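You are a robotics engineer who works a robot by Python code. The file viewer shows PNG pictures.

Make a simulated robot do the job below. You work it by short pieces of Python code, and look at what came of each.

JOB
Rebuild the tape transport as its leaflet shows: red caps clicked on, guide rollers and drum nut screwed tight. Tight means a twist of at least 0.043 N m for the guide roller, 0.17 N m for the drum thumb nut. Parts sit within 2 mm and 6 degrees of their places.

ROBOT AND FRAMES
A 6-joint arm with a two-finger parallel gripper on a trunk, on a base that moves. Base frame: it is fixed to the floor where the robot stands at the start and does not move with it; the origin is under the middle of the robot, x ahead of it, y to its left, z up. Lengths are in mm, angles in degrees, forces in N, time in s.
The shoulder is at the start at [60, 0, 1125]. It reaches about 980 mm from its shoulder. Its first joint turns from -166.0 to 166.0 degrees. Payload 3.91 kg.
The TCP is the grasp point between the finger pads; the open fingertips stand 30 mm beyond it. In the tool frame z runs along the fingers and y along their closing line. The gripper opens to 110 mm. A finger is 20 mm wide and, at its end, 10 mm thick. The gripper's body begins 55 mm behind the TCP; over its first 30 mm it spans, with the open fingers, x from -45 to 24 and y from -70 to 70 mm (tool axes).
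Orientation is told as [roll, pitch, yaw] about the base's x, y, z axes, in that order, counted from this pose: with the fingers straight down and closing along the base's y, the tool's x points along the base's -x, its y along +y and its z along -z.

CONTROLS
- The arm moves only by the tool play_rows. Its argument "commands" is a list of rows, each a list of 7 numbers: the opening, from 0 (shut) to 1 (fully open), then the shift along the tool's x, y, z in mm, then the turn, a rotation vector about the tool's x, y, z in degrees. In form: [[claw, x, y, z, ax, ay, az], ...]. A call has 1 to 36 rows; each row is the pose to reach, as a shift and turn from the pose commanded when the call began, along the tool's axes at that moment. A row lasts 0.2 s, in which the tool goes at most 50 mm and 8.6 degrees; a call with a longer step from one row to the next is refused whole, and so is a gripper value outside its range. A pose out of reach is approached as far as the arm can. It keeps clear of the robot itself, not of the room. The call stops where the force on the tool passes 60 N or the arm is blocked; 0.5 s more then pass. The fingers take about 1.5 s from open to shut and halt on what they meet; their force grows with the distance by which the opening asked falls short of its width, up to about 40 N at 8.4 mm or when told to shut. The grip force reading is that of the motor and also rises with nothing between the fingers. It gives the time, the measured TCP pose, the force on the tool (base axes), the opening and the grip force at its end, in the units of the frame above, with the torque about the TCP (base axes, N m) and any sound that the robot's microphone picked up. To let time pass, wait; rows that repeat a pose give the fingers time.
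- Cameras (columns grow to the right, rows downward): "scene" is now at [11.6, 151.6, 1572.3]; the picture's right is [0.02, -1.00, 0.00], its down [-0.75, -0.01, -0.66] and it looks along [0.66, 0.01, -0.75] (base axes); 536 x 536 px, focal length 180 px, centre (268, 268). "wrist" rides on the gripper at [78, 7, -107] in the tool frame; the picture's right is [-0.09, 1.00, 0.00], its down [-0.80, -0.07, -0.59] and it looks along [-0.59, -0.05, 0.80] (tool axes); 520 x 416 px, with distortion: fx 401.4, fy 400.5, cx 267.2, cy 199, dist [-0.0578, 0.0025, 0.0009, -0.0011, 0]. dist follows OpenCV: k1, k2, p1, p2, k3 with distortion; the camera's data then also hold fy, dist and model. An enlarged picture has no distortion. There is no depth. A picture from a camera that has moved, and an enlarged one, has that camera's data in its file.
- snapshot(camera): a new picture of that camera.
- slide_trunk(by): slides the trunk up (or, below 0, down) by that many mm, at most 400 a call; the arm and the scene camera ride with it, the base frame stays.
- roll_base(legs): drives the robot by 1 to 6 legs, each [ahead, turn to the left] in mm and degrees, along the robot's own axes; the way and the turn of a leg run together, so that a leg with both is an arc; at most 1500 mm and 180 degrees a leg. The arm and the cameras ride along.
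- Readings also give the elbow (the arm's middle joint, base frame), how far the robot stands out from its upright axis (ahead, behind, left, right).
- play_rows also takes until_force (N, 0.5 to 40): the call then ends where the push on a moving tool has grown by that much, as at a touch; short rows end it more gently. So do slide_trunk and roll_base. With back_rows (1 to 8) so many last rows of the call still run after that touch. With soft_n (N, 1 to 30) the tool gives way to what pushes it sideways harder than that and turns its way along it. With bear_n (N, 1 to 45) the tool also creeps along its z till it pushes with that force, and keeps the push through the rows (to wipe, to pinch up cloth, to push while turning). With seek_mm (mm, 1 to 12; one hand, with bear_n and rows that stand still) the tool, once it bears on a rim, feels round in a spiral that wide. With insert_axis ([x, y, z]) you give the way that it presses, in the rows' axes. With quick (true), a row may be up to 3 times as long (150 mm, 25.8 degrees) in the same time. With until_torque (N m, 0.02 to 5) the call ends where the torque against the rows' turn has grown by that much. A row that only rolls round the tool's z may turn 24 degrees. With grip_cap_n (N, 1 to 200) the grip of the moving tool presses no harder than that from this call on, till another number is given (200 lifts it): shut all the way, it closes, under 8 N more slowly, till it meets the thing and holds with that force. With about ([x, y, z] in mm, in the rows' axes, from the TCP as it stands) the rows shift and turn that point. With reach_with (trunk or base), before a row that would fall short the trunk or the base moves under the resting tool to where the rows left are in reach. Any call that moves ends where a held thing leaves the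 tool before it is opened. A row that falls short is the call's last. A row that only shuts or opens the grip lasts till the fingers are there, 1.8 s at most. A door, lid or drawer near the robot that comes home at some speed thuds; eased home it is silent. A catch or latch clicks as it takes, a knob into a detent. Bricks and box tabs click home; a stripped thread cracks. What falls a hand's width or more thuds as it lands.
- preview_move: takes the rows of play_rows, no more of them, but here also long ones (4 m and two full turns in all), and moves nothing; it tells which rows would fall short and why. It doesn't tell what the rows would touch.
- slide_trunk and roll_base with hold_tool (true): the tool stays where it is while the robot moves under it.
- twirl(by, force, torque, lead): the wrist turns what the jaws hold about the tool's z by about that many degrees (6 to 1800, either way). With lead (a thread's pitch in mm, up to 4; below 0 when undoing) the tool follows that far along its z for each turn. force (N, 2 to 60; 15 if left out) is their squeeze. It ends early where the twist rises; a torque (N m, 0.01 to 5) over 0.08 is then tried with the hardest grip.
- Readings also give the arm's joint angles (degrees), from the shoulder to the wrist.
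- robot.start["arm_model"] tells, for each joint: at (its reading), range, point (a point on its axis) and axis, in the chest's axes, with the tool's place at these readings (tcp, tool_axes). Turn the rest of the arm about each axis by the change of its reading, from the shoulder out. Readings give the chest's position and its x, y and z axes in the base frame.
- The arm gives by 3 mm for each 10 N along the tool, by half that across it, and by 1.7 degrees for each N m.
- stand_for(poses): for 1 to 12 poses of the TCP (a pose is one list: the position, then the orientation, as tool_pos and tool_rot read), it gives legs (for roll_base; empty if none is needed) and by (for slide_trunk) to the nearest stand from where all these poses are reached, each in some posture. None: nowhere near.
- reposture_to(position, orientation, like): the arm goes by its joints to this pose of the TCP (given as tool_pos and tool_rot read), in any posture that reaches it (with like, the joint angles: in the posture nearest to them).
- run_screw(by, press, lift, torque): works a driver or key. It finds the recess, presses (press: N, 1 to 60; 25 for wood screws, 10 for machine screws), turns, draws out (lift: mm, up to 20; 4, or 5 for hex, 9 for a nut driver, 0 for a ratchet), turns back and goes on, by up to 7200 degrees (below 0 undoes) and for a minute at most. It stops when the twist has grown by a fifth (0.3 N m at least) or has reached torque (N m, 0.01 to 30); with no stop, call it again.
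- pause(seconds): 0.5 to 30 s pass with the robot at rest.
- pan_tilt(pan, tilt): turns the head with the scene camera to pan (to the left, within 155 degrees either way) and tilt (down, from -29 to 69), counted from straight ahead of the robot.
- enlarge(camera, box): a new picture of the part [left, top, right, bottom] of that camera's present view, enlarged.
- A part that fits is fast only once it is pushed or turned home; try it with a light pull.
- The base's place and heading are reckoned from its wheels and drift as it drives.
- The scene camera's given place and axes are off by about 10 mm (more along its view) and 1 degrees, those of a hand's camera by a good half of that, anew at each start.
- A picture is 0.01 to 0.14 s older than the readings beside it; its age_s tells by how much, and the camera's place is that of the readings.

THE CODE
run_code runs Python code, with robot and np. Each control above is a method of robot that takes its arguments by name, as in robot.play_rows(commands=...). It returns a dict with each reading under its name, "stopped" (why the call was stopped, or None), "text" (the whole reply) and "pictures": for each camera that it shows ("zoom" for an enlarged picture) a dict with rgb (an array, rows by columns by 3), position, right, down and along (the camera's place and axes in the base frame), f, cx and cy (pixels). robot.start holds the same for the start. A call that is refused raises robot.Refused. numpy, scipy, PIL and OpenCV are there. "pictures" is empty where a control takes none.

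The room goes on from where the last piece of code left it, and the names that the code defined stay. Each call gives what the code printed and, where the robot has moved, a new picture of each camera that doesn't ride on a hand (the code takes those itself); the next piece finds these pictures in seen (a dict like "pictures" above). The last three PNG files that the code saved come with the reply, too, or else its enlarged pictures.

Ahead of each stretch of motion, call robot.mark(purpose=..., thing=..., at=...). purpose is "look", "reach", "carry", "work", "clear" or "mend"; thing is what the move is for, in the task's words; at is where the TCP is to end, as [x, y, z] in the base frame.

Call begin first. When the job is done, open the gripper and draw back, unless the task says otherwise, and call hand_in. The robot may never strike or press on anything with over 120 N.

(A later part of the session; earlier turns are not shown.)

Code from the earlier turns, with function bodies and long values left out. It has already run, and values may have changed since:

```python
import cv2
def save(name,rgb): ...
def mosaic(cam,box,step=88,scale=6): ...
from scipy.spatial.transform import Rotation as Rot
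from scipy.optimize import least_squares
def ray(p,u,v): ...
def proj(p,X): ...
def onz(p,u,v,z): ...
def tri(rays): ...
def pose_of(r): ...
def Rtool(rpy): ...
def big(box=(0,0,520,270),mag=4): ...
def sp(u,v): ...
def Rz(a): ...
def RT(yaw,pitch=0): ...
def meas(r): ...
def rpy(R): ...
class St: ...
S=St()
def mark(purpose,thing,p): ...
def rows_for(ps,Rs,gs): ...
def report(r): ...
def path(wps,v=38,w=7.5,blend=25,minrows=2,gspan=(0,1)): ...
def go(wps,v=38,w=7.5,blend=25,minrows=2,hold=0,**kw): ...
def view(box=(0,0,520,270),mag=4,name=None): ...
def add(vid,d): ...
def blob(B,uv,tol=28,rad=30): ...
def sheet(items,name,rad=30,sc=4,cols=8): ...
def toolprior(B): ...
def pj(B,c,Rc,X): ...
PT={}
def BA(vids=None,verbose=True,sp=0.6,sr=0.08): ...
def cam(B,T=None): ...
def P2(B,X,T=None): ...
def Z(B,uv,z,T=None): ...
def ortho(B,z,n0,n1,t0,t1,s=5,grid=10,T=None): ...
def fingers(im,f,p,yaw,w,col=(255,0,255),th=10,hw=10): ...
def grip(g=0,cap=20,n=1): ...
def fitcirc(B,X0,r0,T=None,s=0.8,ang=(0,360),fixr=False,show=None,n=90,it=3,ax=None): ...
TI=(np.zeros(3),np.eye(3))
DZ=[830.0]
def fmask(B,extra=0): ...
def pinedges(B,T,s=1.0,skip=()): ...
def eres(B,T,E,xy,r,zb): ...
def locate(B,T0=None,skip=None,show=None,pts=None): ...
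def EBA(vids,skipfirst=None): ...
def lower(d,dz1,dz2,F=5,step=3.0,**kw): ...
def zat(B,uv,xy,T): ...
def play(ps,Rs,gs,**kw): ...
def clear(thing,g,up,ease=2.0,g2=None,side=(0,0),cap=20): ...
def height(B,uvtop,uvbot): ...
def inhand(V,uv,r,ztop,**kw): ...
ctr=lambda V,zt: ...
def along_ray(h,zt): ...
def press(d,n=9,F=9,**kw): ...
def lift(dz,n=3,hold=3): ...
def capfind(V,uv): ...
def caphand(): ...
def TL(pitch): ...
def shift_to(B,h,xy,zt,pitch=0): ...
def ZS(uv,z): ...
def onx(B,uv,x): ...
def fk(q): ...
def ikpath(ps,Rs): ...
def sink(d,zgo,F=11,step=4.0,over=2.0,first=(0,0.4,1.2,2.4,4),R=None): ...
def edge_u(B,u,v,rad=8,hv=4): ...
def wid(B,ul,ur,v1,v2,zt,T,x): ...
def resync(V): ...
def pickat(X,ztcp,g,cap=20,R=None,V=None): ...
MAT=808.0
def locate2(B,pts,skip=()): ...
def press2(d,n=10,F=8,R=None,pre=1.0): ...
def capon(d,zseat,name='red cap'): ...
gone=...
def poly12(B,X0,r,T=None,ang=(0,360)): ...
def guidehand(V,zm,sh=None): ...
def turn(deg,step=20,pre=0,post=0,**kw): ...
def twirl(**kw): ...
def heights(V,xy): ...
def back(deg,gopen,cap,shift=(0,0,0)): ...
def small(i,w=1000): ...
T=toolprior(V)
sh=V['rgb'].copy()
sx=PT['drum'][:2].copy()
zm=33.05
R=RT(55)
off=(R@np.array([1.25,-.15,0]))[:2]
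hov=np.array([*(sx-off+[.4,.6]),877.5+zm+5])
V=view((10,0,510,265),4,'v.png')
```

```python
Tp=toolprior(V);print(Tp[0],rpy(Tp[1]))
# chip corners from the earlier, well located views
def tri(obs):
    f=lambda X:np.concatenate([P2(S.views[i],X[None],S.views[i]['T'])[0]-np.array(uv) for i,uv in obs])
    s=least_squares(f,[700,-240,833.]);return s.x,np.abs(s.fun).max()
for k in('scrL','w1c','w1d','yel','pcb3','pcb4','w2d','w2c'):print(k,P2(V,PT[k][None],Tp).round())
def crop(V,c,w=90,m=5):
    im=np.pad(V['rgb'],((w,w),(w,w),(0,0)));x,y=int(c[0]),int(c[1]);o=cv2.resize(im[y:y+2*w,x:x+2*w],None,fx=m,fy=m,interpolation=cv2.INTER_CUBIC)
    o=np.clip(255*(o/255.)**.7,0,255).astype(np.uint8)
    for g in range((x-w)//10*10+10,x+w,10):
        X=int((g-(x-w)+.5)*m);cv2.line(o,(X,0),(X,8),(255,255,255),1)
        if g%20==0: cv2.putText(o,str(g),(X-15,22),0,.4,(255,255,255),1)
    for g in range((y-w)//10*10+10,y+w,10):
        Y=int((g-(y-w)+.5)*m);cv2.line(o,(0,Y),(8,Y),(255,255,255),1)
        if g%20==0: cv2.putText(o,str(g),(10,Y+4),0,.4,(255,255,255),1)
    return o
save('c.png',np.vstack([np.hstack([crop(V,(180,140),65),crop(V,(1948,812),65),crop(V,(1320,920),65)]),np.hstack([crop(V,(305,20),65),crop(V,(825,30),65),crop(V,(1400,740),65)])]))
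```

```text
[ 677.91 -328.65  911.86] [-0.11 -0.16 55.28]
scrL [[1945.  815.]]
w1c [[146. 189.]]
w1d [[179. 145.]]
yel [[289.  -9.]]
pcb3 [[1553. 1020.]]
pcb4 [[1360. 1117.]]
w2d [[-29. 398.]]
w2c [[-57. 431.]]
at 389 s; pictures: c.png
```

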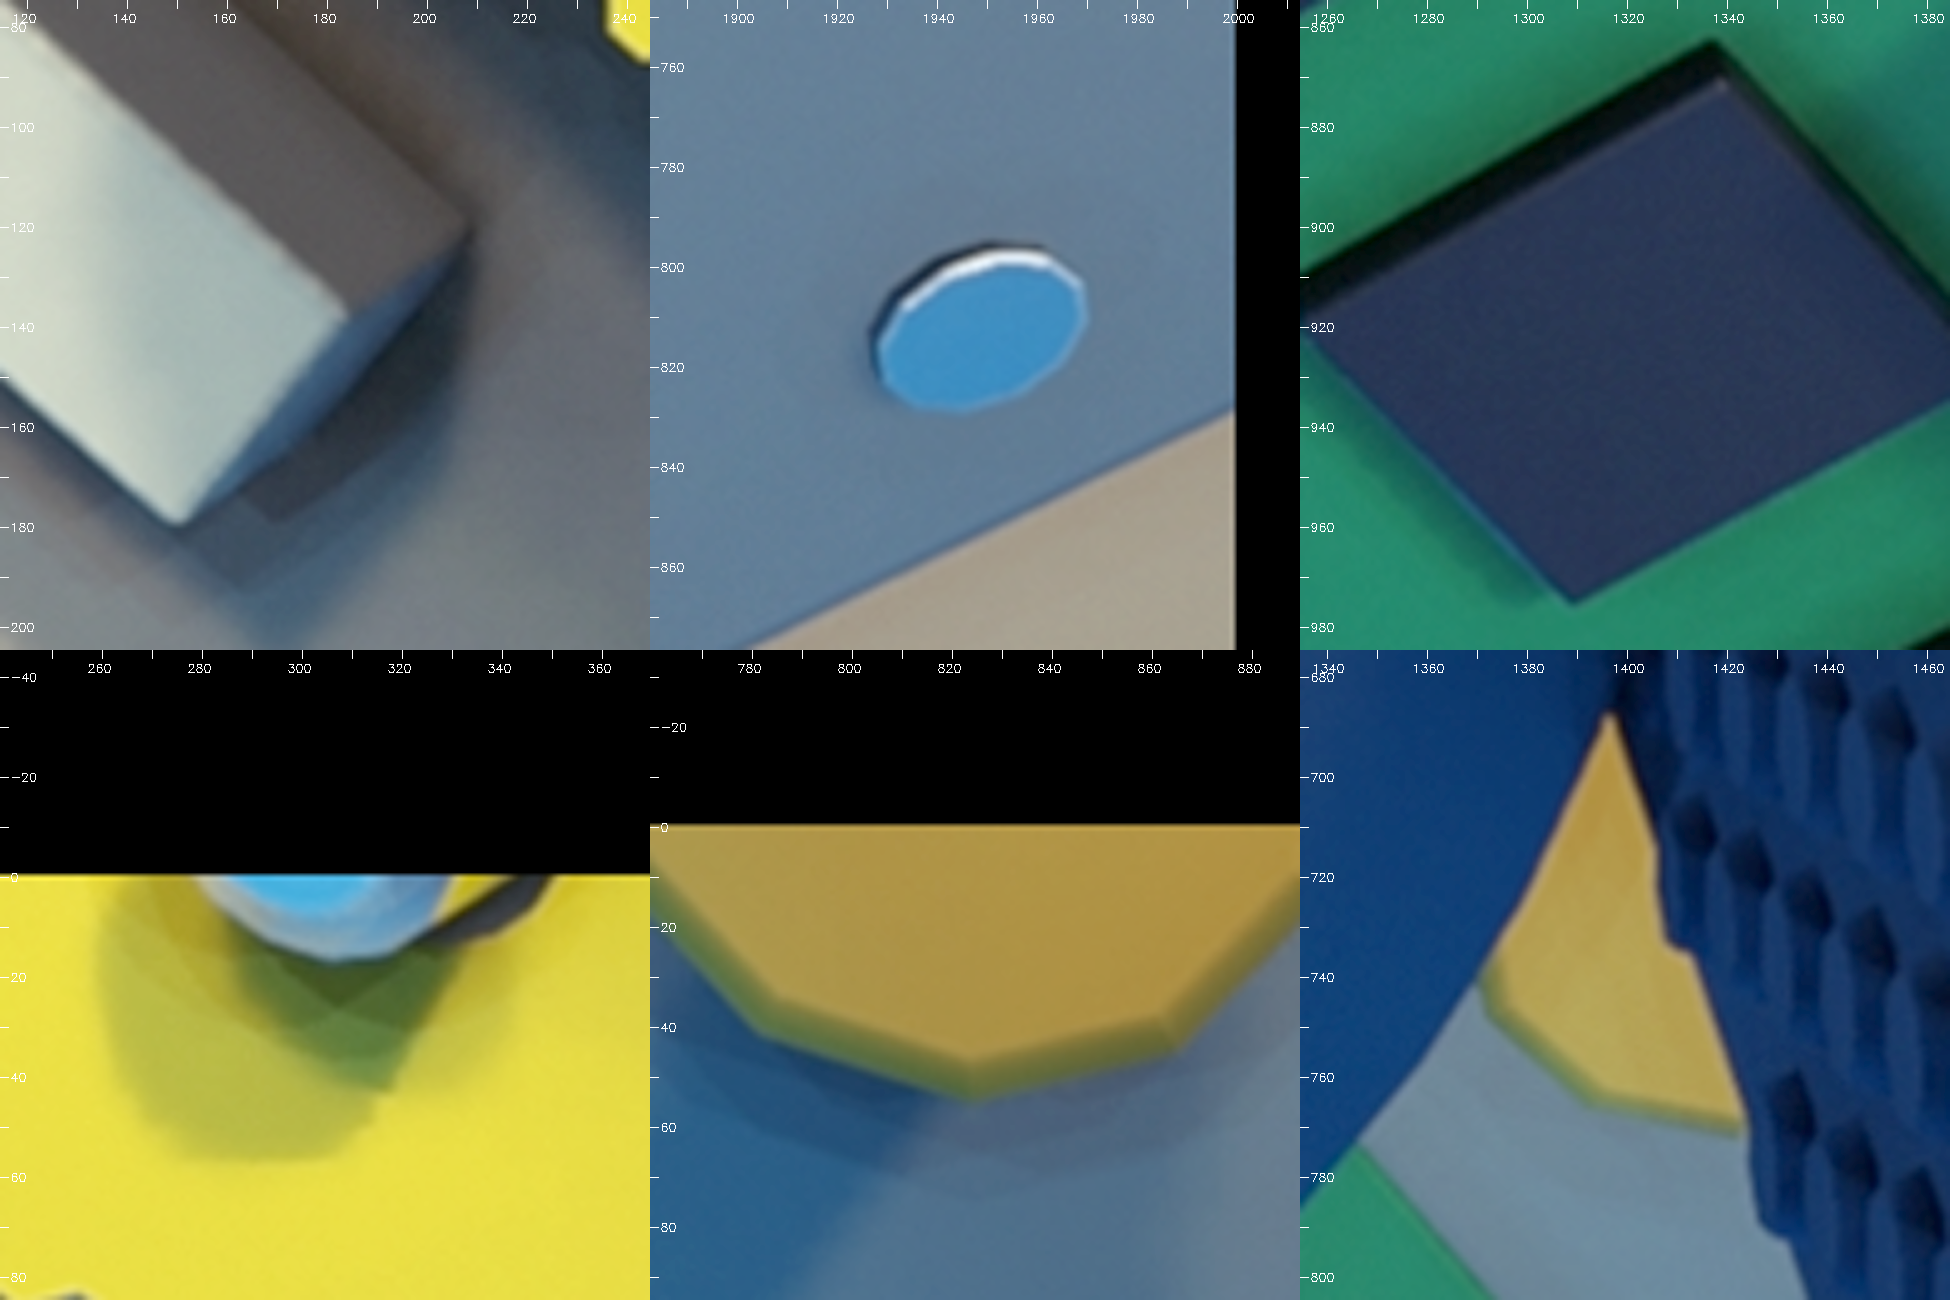

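```python
V86=S.views[86];V77=S.views[77];V81=S.views[81];V80=S.views[80]
print('T' in V77)
pl=poly12(V86,[*PT['gL'][:2],DZ[0]+33.7],7.4,ang=(-110,110));print(pl)
yw=rpy(V77['T'][1])[2];pr_=poly12(V77,[*PT['gR'][:2],DZ[0]+33.7],7.4,ang=(yw-110,yw+110));print(pr_)
def verts(o,c):
    a=np.radians(o[3]+15+30*np.arange(12));rr=o[2]/np.cos(np.radians(15));return np.c_[c[0]+rr*np.cos(a),c[1]+rr*np.sin(a),np.full(12,DZ[0]+33.7)]
vl=verts(pl[0],PT['gL']);vr=verts(pr_[0],PT['gR'])
print(P2(V,vl,Tp).round(1).tolist());print(P2(V,vr,Tp).round(1).tolist())
save('c.png',np.vstack([np.hstack([crop(V81,(597,637),100,3),crop(V81,(537,795),100,3),crop(V86,(1700,708),100,3)]),np.hstack([crop(V,(1320,920),100,3),crop(V86,(1490,720),100,3),crop(V86,(1075,610),100,3)])]))
```

```text
False
(array([ 665.88, -276.49,    7.34,    6.41]), np.float64(0.012426055793939295))
Traceback (most recent call last):
  File "code132", line 4, in <module>
    yw=rpy(V77['T'][1])[2];pr_=poly12(V77,[*PT['gR'][:2],DZ[0]+33.7],7.4,ang=(yw-110,yw+110));print(pr_)
           ~~~^^^^^
KeyError: 'T'
at 389 s; pictures: none, as the robot has not moved
```

```python
T77=toolprior(V77);yw=rpy(T77[1])[2];pr_=poly12(V77,[*PT['gR'][:2],DZ[0]+33.7],7.4,T77,ang=(yw-110,yw+110));print(pr_)
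print(poly12(V86,[*PT['gR'][:2],DZ[0]+33.7],7.4,ang=(0,110)))
def verts(o,c):
    a=np.radians(o[3]+15+30*np.arange(12));rr=o[2]/np.cos(np.radians(15));return np.c_[c[0]+rr*np.cos(a),c[1]+rr*np.sin(a),np.full(12,DZ[0]+33.7)]
vl=verts(pl[0],PT['gL']);vr=verts(pr_[0],PT['gR'])
print(P2(V,vl,Tp).round(1).tolist());print(P2(V,vr,Tp).round(1).tolist())
save('c.png',np.vstack([np.hstack([crop(V81,(597,637),100,3),crop(V81,(537,795),100,3),crop(V86,(1700,708),100,3)]),np.hstack([crop(V,(1320,920),100,3),crop(V86,(1490,720),100,3),crop(V86,(1075,610),100,3)])]))
```

```text
(array([ 664.95, -381.65,    7.29,    2.88]), np.float64(0.013386573831496662))
(array([ 664.77, -381.24,    7.4 ,    1.79]), np.float64(0.013974483565750262))
[[1387.1, 770.0], [1417.6, 776.2], [1450.2, 768.9], [1476.8, 749.7], [1490.1, 723.5], [1486.4, 696.9], [1465.9, 677.3], [1434.1, 670.6], [1400.1, 678.6], [1373.4, 699.0], [1361.3, 725.9], [1366.5, 751.8]]
[[773.2, 47.0], [815.6, 60.8], [857.1, 50.6], [887.4, 18.6], [898.4, -27.7], [886.2, -76.5], [853.3, -114.4], [808.4, -130.0], [764.5, -118.4], [734.2, -83.3], [725.7, -35.2], [740.3, 12.3]]
at 389 s; pictures: c.png
```

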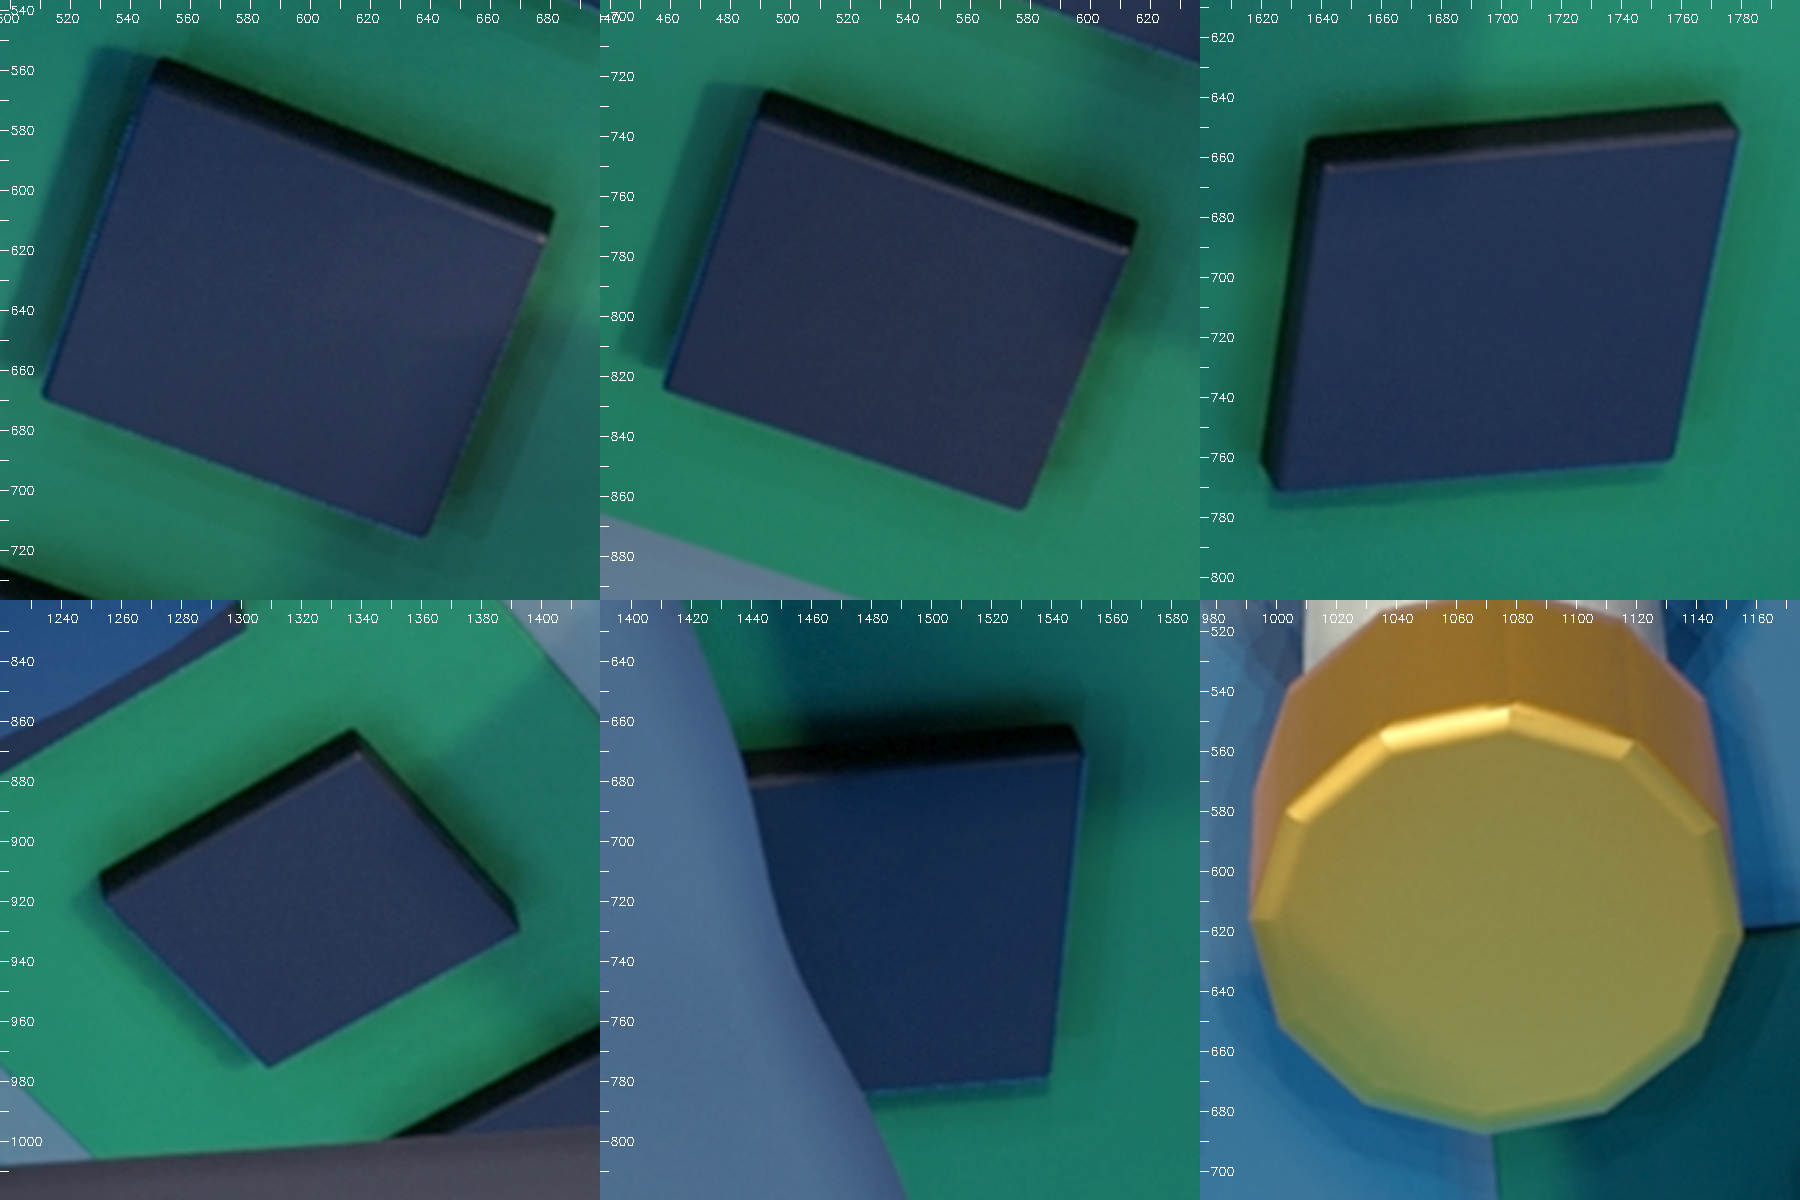

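```python
PT['ch1'],e1=tri([(81,(511,669)),(86,(1539,779))]);PT['ch2'],e2=tri([(81,(638,716)),(86,(1551,670))]);print(PT['ch1'],e1,PT['ch2'],e2)
PT['ch3']=np.array(Z(V81,(679,616),(PT['ch1'][2]+PT['ch2'][2])/2,V81['T'])).reshape(-1)
PT['vl0'],PT['vl11'],PT['vr0'],PT['vr1'],PT['vr2']=vl[0],vl[11],vr[0],vr[1],vr[2]
pts={'scrL':(1949,813),'ch1':(1309,975.5),'ch2':(1393,929),'ch3':(1339,871),'vl0':(1392.5,766),'vl11':(1372,748),'vr0':(782,41),'vr1':(824,55),'vr2':(866,45),'yel':(299.5,-10)}
locate2(V,pts);print(P2(V,np.array([PT['w1c'],PT['w1d']]),V['T']))
def drumhand(V,zm,h,r=29.45,sh=None):
    top=fitcirc(V,[1,0,zm-h],r,TI,s=1.5,ang=(-55,55,125,235),show=sh);bot=fitcirc(V,[*top[0][:2],zm],r,TI,s=1.0,ang=(-50,50),fixr=True,show=sh);print(top,bot);return top[0],bot[0]
a,b=drumhand(V,zm,19.8);print(shift_to(V,b,sx,zm),shift_to(V,a,sx,zm-19.8),V['T'][0][2]-zm)
```

```text
[ 713.08 -223.25  832.68] 0.04800409464837685 [ 697.41 -222.99  832.49] 0.31254595674772645
locate 89 n 0 pins 0 med nan inl nan T-prior [ 0.66 -0.26  0.74 -0.04  0.01  0.03] sd [0.08 0.07 0.14] T [ 678.56 -328.91  912.6 ] [-0.12 -0.12 55.31] T-cmd [-0.65 -1.85 -2.95]
[[-1.6, -0.7], [1.6, 0.6], [1.8, 0.6], [2.3, -0.1], [-0.7, -0.5], [-0.8, -0.7], [-0.1, 1.6], [0.2, 1.4], [-0.4, 1.2], [-1.1, -3.5]]
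[[153.82 185.11]
 [187.19 141.53]]
(array([ 1.15, -0.09, 13.25]), np.float64(29.471400459300426), 0.026061347067164675, 0.9888888888888889) (array([ 1.15, -0.12, 33.05]), 29.45, 0.019917579852924305, 1.0)
[0.12 1.14] [0.2  1.13] 879.5521896232733
at 389 s; pictures: none, as the robot has not moved
```

```python
r=press2((0.15,1.1),21,F=8,pre=0.8)
V=view((10,0,510,265),4,'v.png');print(V['mp'],V['mp'][2]+.5-zm-DZ[0])
```

```text
t 389.5 meas [ 680.05 -327.18  912.2 ] [-0.2 -0.2 55.3] cmd [ 679.37 -325.96  914.75] [ 0.  0. 55.] F [-0.27  1.62 -1.7 ] T [ 0.04  0.05 -0.03] w 58.0 gf 23.2
   > joints allow a turn about the tool's z of: [240.0, -90.0]
t 393.9 meas [ 678.13 -327.4   862.4 ] [ 0.1 -0.1 55.3] cmd [ 679.37 -325.96  862.4 ] [ 0.  0. 55.] F [-2.12  1.13  8.  ] T [-0.06 -0.13  0.  ] w 58.0 gf 23.0
   > mean force: [-0.5, -0.11, -0.32]
   > joints allow a turn about the tool's z of: [240.0, -90.0]
[ 678.13 -327.4   862.4 ] 0.04366802122513036
at 394 s; pictures: scene, v.png
```

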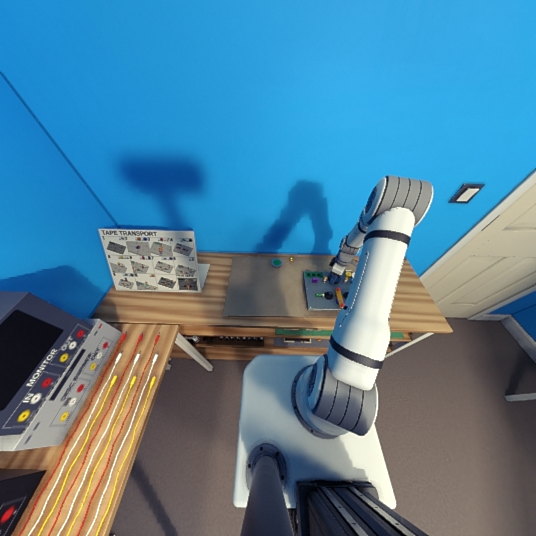

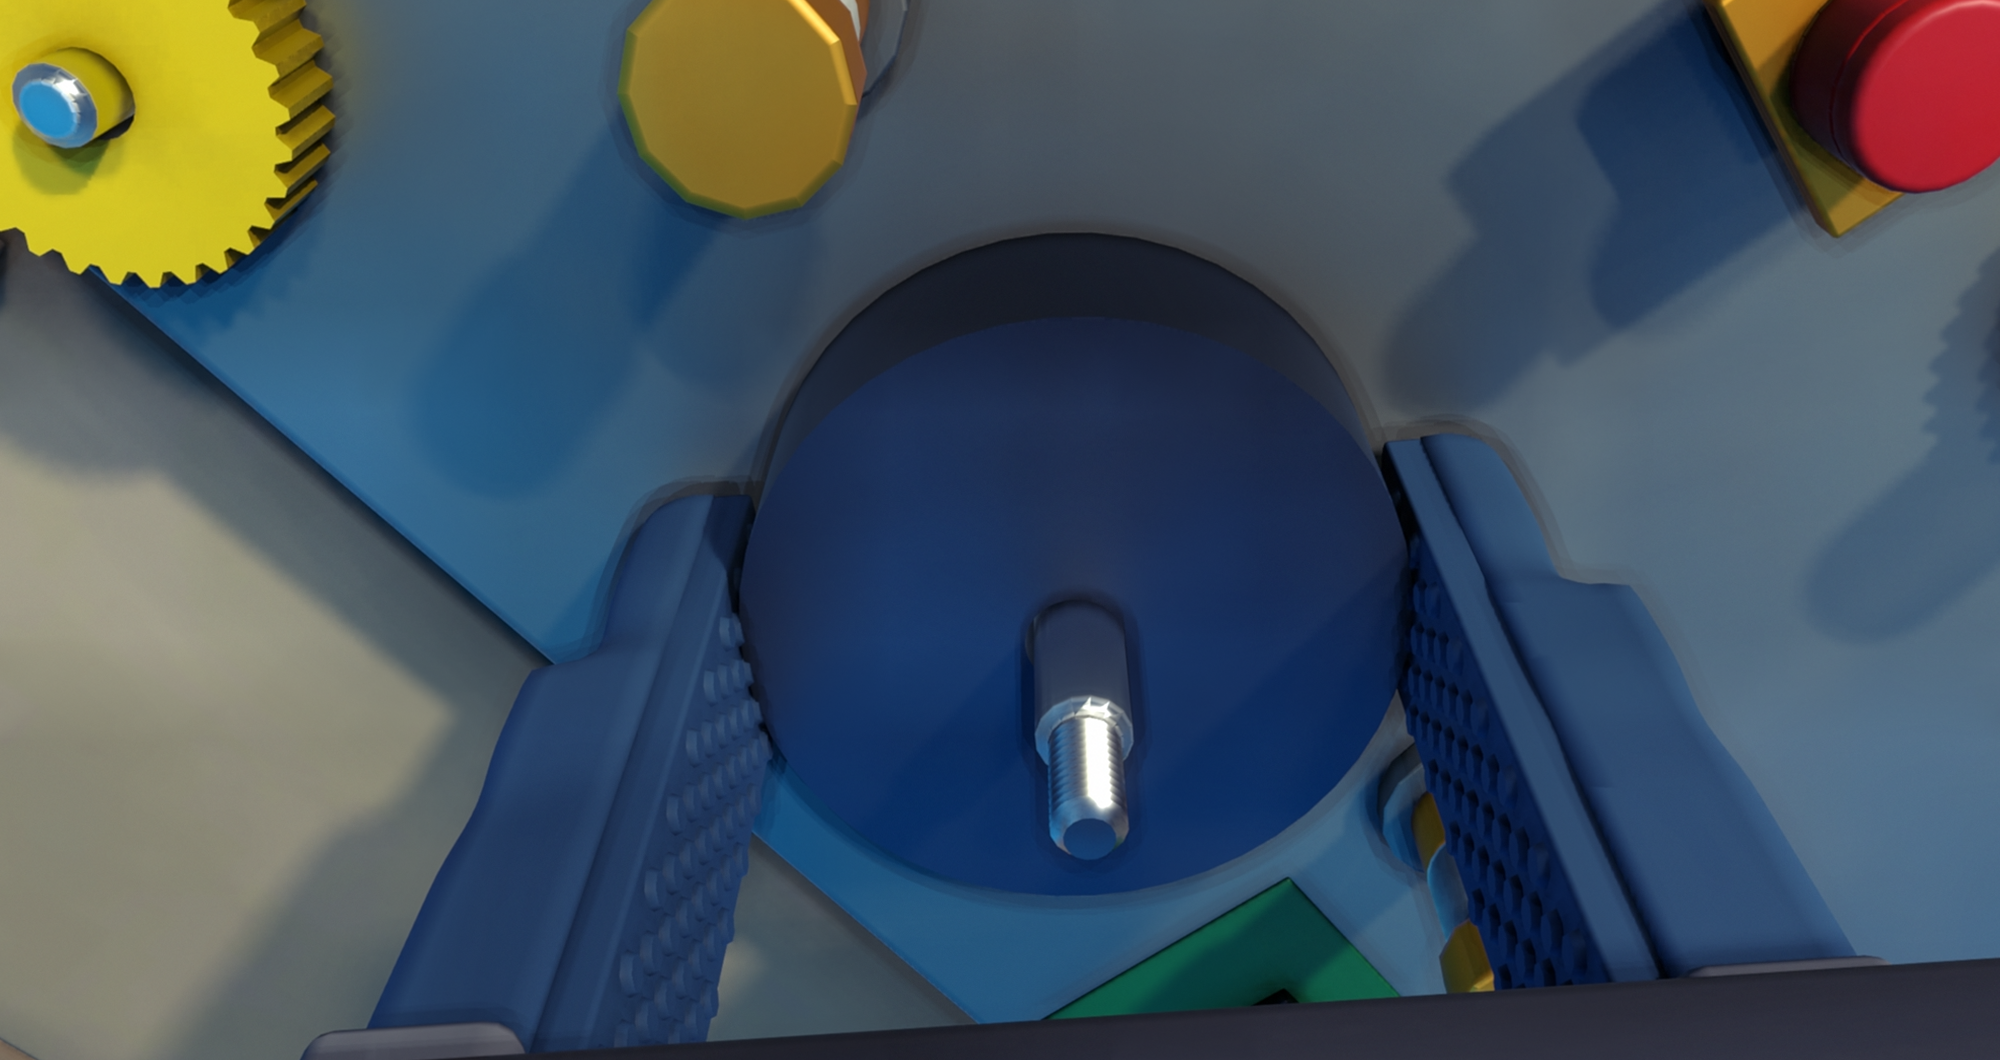

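```python
locate2(V,{'yel':(46,110),'drum':(1090,838),'pcb1':(1289,877),'vr1':(749,219),'vr0':(686,202),'vr2':(804,206)})
print('drum foot above deck',V['T'][0][2]-zm-DZ[0]);Vlow=V
r=clear('lower drum',68,54,ease=2.0)
hov=np.array([796.3,-41.5,880.])
mark('reach','upper drum',[795.5,-42,841])
r=go([(S.p+[25,60,3],RT(44),76),(hov+[-14,-40,20],RT(3),84),(hov,RT(0),84)],v=40,blend=40)
Vh=V=view((10,0,510,265),4,'v.png')
T=toolprior(V);print(T[0],rpy(T[1]))
```

```text
locate 90 n 0 pins 0 med nan inl nan T-prior [ 0.39 -0.51  0.25  0.06  0.04 -0.02] sd [0.07 0.04 0.13] T [ 679.21 -327.97  862.92] [ 0.11 -0.13 55.34] T-cmd [-0.16 -2.02  0.52]
[[1.7, -1.5], [1.1, 0.7], [0.1, 0.8], [-2.8, 0.5], [1.1, -0.4], [-0.9, 0.2]]
drum foot above deck 0.061776143451766075
t 395.8 meas [ 678.   -326.99  916.  ] [ 0.1 -0.1 55.3] cmd [ 679.37 -325.96  918.4 ] [ 0.  0. 55.] F [-0.17  0.32  0.9 ] T [-0.    0.01 -0.01] w 68.2 gf 0.1
   > joints allow a turn about the tool's z of: [240.0, -90.0]
t 398.6 meas [795.54 -42.75 879.8 ] [0.2 0.  0.2] cmd [796.3 -41.5 880. ] [0. 0. 0.] F [1.08 0.11 0.5 ] T [ 0.02 -0.01 -0.01] w 84.1 gf 0.1
   > joints allow a turn about the tool's z of: [160.0, -180.0]
[795.27 -42.59 880.56] [0.17 0.05 0.27]
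at 399 s; pictures: scene, v.png
```

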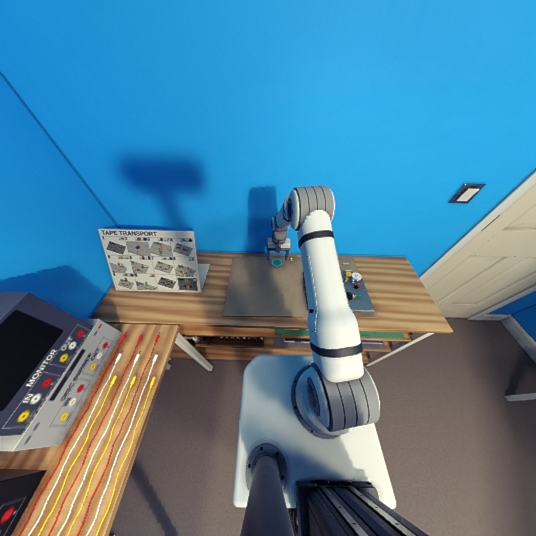

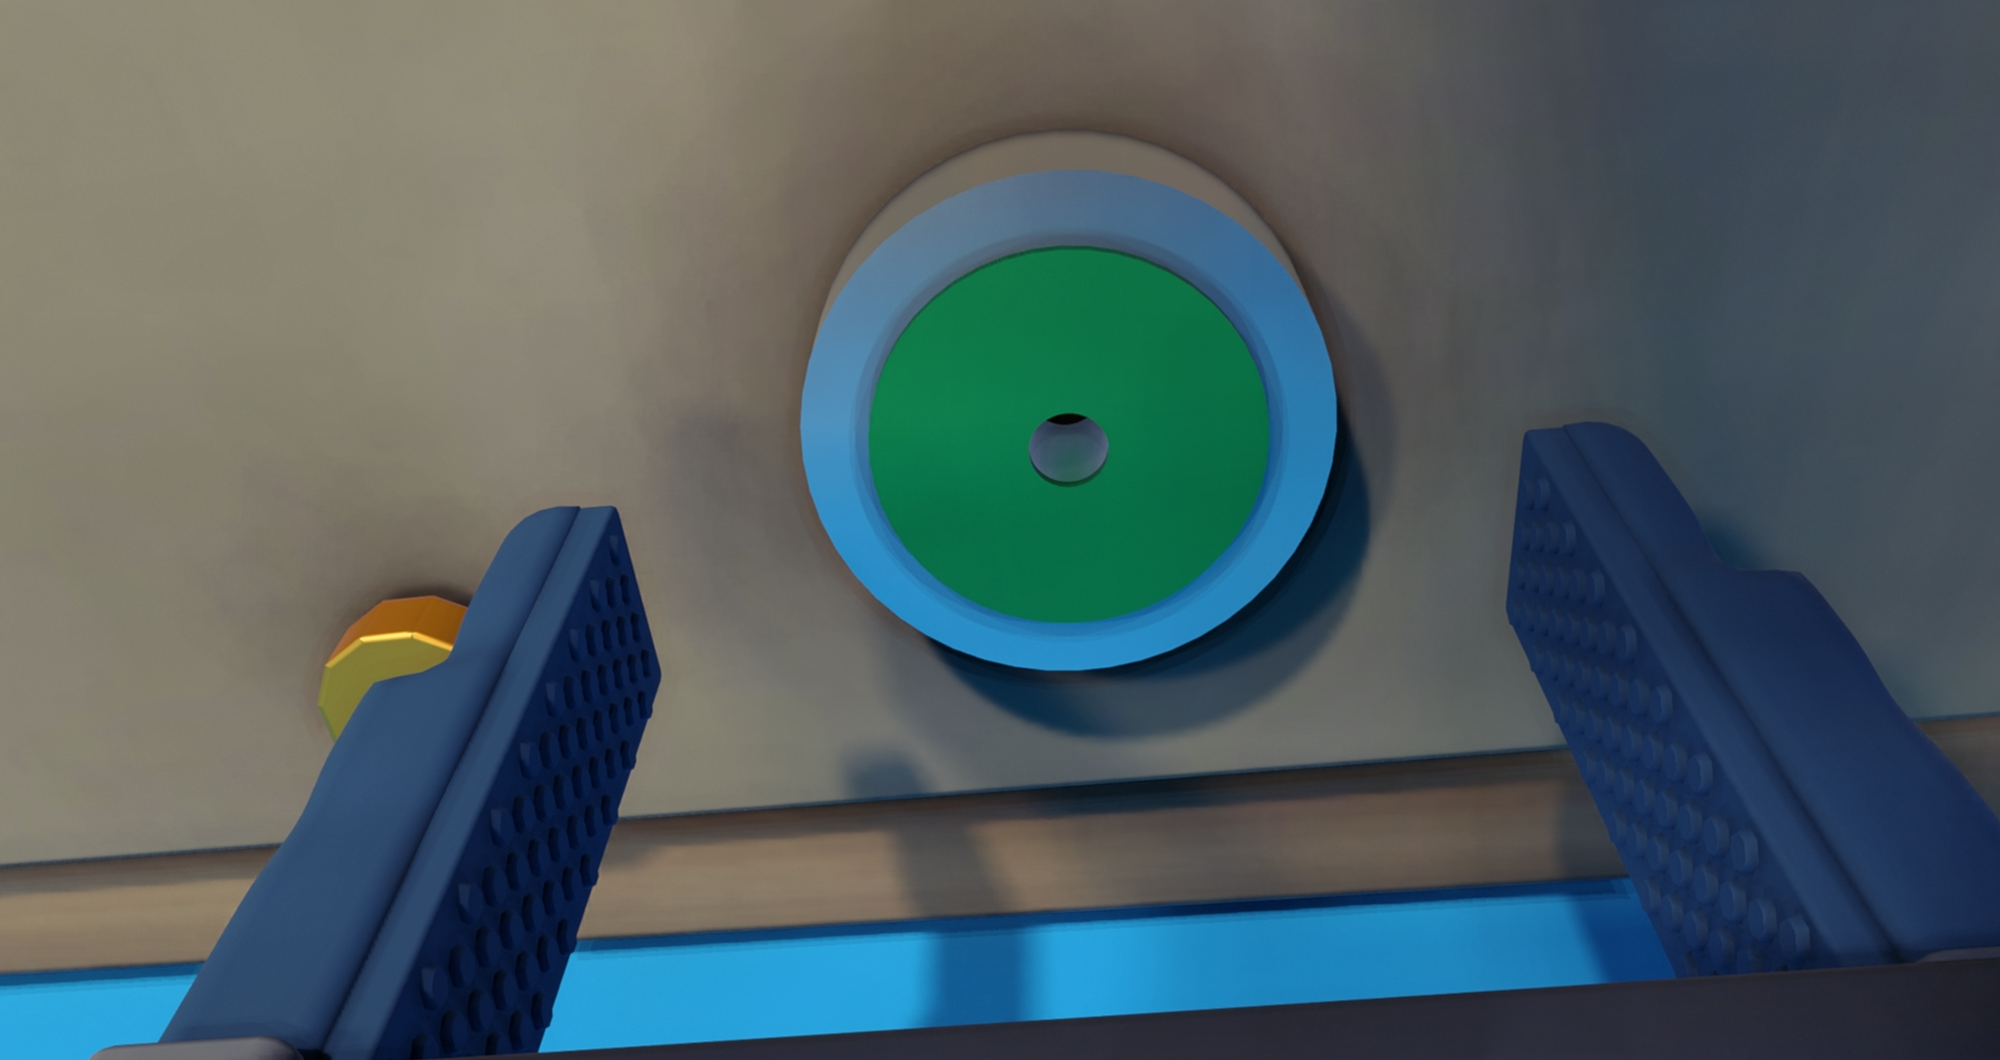

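```python
sh=V['rgb'].copy()
for h in (14,15,16):
    c=np.array(Z(V,(1069,446),MAT+h,T)).reshape(-1)
    top=fitcirc(V,c,29.4,T,s=1.5,show=sh if h==15 else None)
    bot=fitcirc(V,[*top[0][:2],MAT],top[1],T,s=1.5,ang=(125,235),fixr=True,show=sh if h==15 else None)
    gr=fitcirc(V,[*top[0][:2],MAT+h+1],21.8,T,s=1.0,ang=(-100,100))
    print(h,top,bot,gr)
# the thumb nut's visible corners
for uv in[(326,667),(361,637),(411,634),(449,652),(320,704)]: print(Z(V,uv,MAT+10,T))
for uv in[(383,600),(430,595)]: print(Z(V,uv,MAT,T))
print('wall foot',[np.round(Z(V,uv,MAT-2,T),1) for uv in[(10,983),(190,973),(600,950),(1600,897)]],[np.round(Z(V,uv,MAT-2,T),1) for uv in[(10,972),(190,962),(600,939),(1600,879)]])
```

```text
14 (array([796.4 , -42.23, 822.  ]), np.float64(29.781447257393072), 0.01136478040022304, 0.9555555555555556) (array([796.44, -42.24, 808.  ]), np.float64(29.781447257393072), 0.04938433356165639, 1.0) (array([796.55, -42.24, 823.  ]), np.float64(22.175736471908774), 0.01968719865174151, 1.0)
15 (array([795.94, -42.22, 823.  ]), np.float64(29.602353475996146), 0.0199966742291231, 0.9444444444444444) (array([796.24, -42.23, 808.  ]), np.float64(29.602353475996146), 0.02882804179992604, 1.0) (array([796.08, -42.23, 824.  ]), np.float64(22.04165350853596), 0.019805141916968694, 1.0)
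16 (array([795.47, -42.22, 824.  ]), np.float64(29.423651464477146), 0.01144129957450346, 0.9444444444444444) (array([796.03, -42.24, 808.  ]), np.float64(29.423651464477146), 0.010101221457521348, 1.0) (array([795.62, -42.23, 825.  ]), np.float64(21.90843549973882), 0.019804917783769582, 1.0)
[ 819.96 -136.81  818.  ]
[ 816.08 -131.    818.  ]
[ 816.2  -124.74  818.  ]
[ 819.17 -120.87  818.  ]
[ 825.31 -139.5   818.  ]
[ 816.6  -131.61  808.  ]
[ 816.41 -125.38  808.  ]
wall foot [array([ 879.2, -212.5,  806. ]), array([ 879.7, -183.9,  806. ]), array([ 880.7, -119.6,  806. ]), array([883.6,  32.1, 806. ])] [array([ 877. , -211.4,  806. ]), array([ 877.5, -183. ,  806. ]), array([ 878.5, -119.1,  806. ]), array([880.1,  31.7, 806. ])]
at 399 s; pictures: none, as the robot has not moved
```

```python
r=pickat([796.0,-42.2],840.6,70,cap=24,R=RT(0))
Vg=V=view((10,0,510,265),4,'v.png')
T=toolprior(V);zm=T[0][2]-MAT;print(T[0],rpy(T[1]),zm)
sh=V['rgb'].copy()
for dz in(-.7,0,.7):
    print(dz,end=' ');drumhand(V,zm+dz,14,sh=sh if dz==0 else None)
save('v.png',sh)
```

```text
t 400.0 meas [796.8  -42.29 841.7 ] [0.2 0.  0.2] cmd [797.03 -41.11 840.04] [0. 0. 0.] F [-0.04  0.36  0.1 ] T [ 0.01 -0.   -0.03] w 69.4 gf 0.0
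   > joints allow a turn about the tool's z of: [160.0, -180.0]
t 401.2 meas [795.53 -41.27 839.4 ] [0.2 0.1 0.2] cmd [797.03 -41.11 840.04] [0. 0. 0.] F [-0.86 -0.56  0.4 ] T [-0.01 -0.    0.  ] w 57.3 gf 21.8
   > mean force: [0.19, -0.03, 0.15]
   > joints allow a turn about the tool's z of: [160.0, -180.0]
[795.55 -41.44 840.06] [0.16 0.12 0.25] 32.06088163882657
-0.7 (array([-0.12, -0.15, 17.36]), np.float64(29.60245245599277), 0.011458774920599879, 0.9833333333333333) (array([ 0.25, -0.04, 31.36]), 29.45, 0.049747914956299155, 0.9444444444444444)
0 (array([-0.54, -0.16, 18.06]), np.float64(29.76806287347297), 0.012585347479998177, 0.9833333333333333) (array([ 0.04, -0.05, 32.06]), 29.45, 0.03939611836620571, 1.0)
0.7 (array([-0.97, -0.17, 18.76]), np.float64(29.933709817996387), 0.011757033067690159, 0.9833333333333333) (array([-0.17, -0.07, 32.76]), 29.45, 0.021076632791221073, 1.0)
at 401 s; pictures: scene, v.png
```

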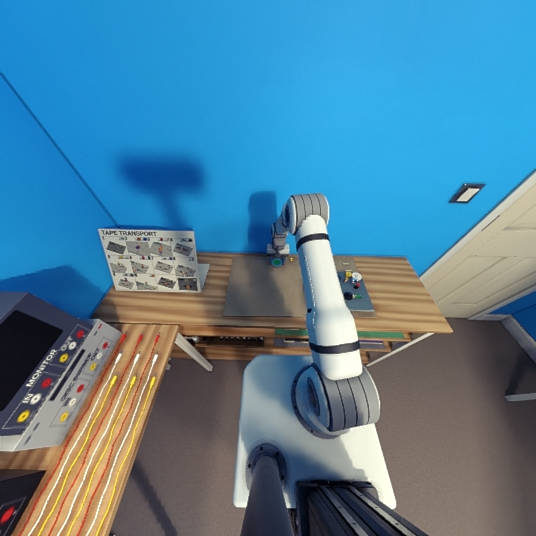

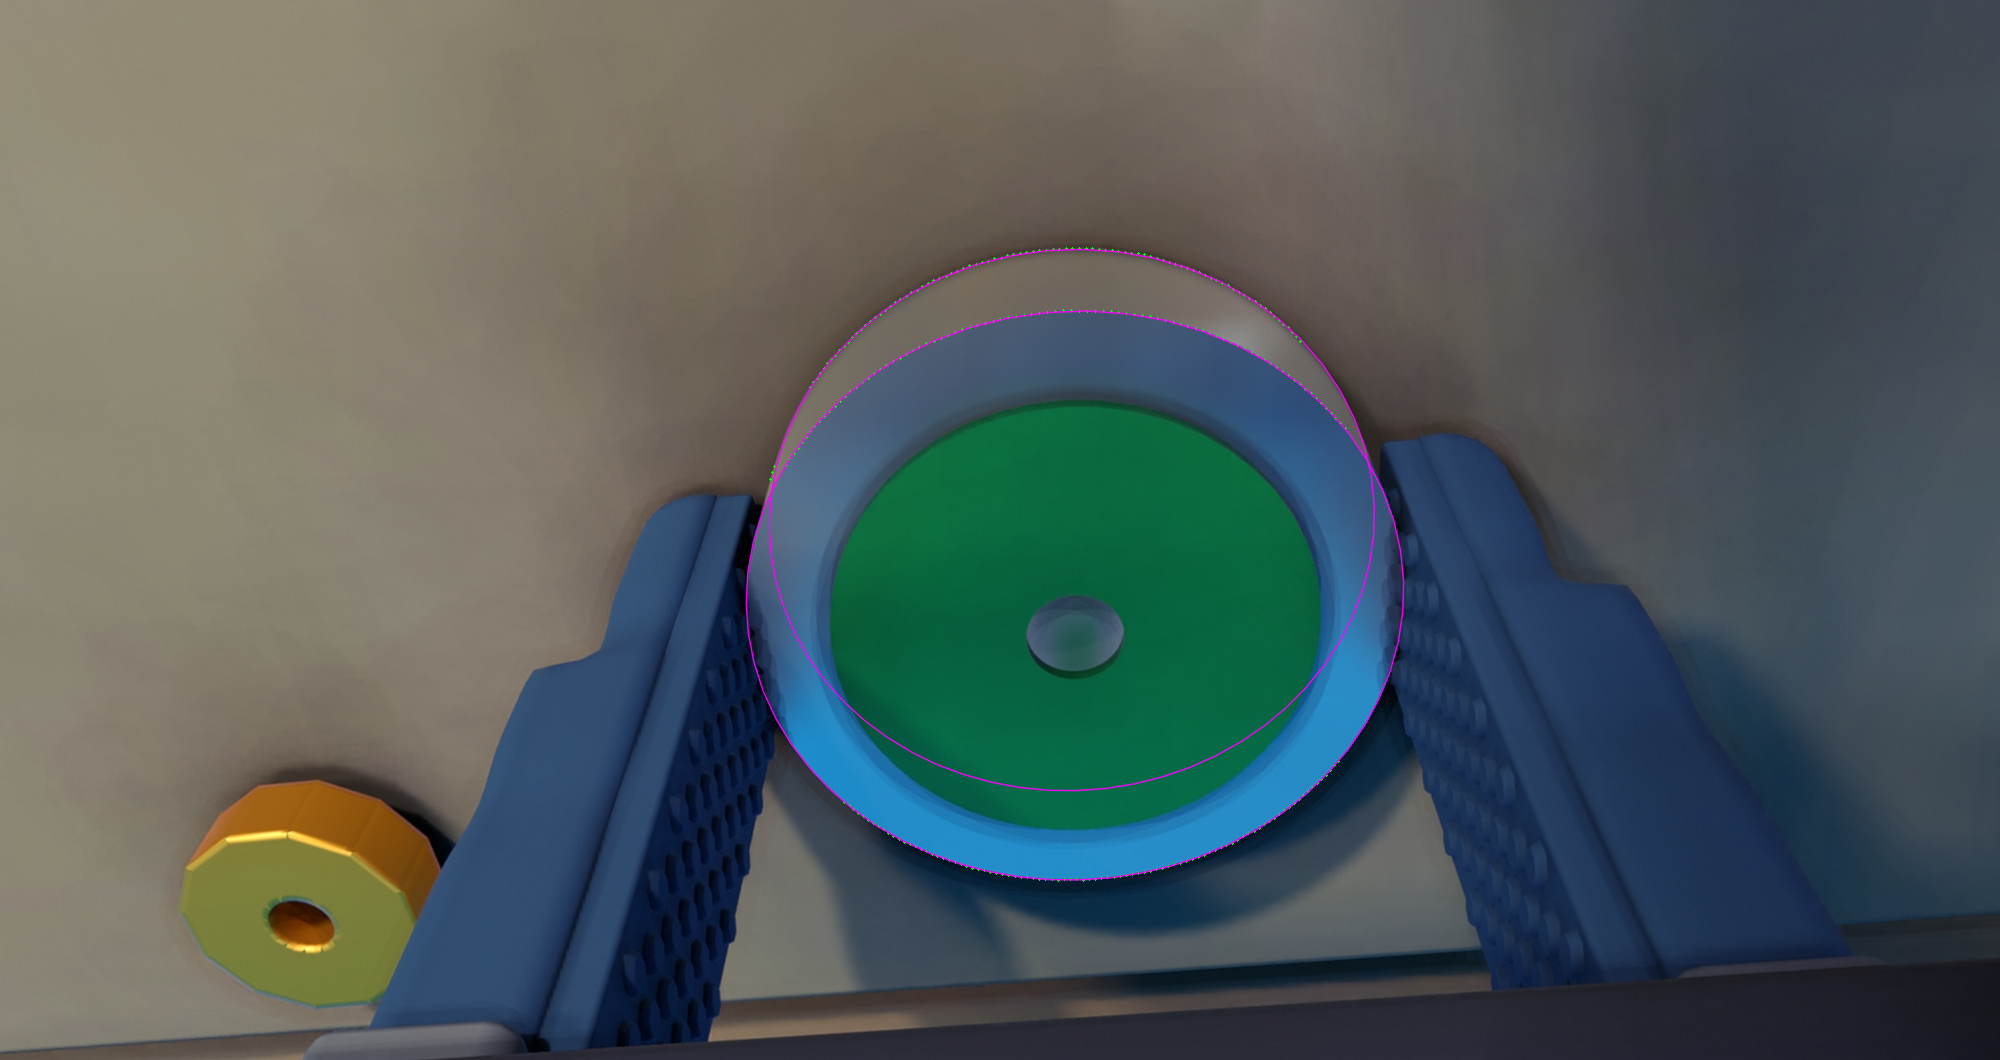

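```python
Vnut=V;zm=31.7;R=RT(55)
hov=np.array([678.7,-326.6,915.0])
mark('carry','upper drum',[sx[0],sx[1],881.5])
r=go([(S.p+[-2,-2,42],None,None),(np.array([765,-120,924.]),RT(14),None),(hov+[6,22,12],R,None),(hov,R,None)],v=38,blend=35,hold=1)
V=view((10,0,510,265),4,'v.png')
Tp=toolprior(V);print(Tp[0],rpy(Tp[1]))
save('c.png',np.vstack([np.hstack([crop(V,(180,140),65),crop(V,(1948,812),65),crop(V,(1320,920),75,4.3334)[:650,:650]]),np.hstack([crop(V,(305,20),65),crop(V,(825,30),65),crop(V,(1400,740),65)])]))
```

```text
t 404.1 meas [ 678.15 -328.2   914.9 ] [ 0.  -0.2 55.1] cmd [ 678.7 -326.6  915. ] [ 0.  0. 55.] F [-0.08  0.49 -0.5 ] T [ 0.01 -0.02  0.04] w 57.3 gf 22.5
   > joints allow a turn about the tool's z of: [240.0, -90.0]
[ 677.62 -327.99  914.66] [-0.   -0.16 55.14]
at 404 s; pictures: scene, v.png, c.png
```

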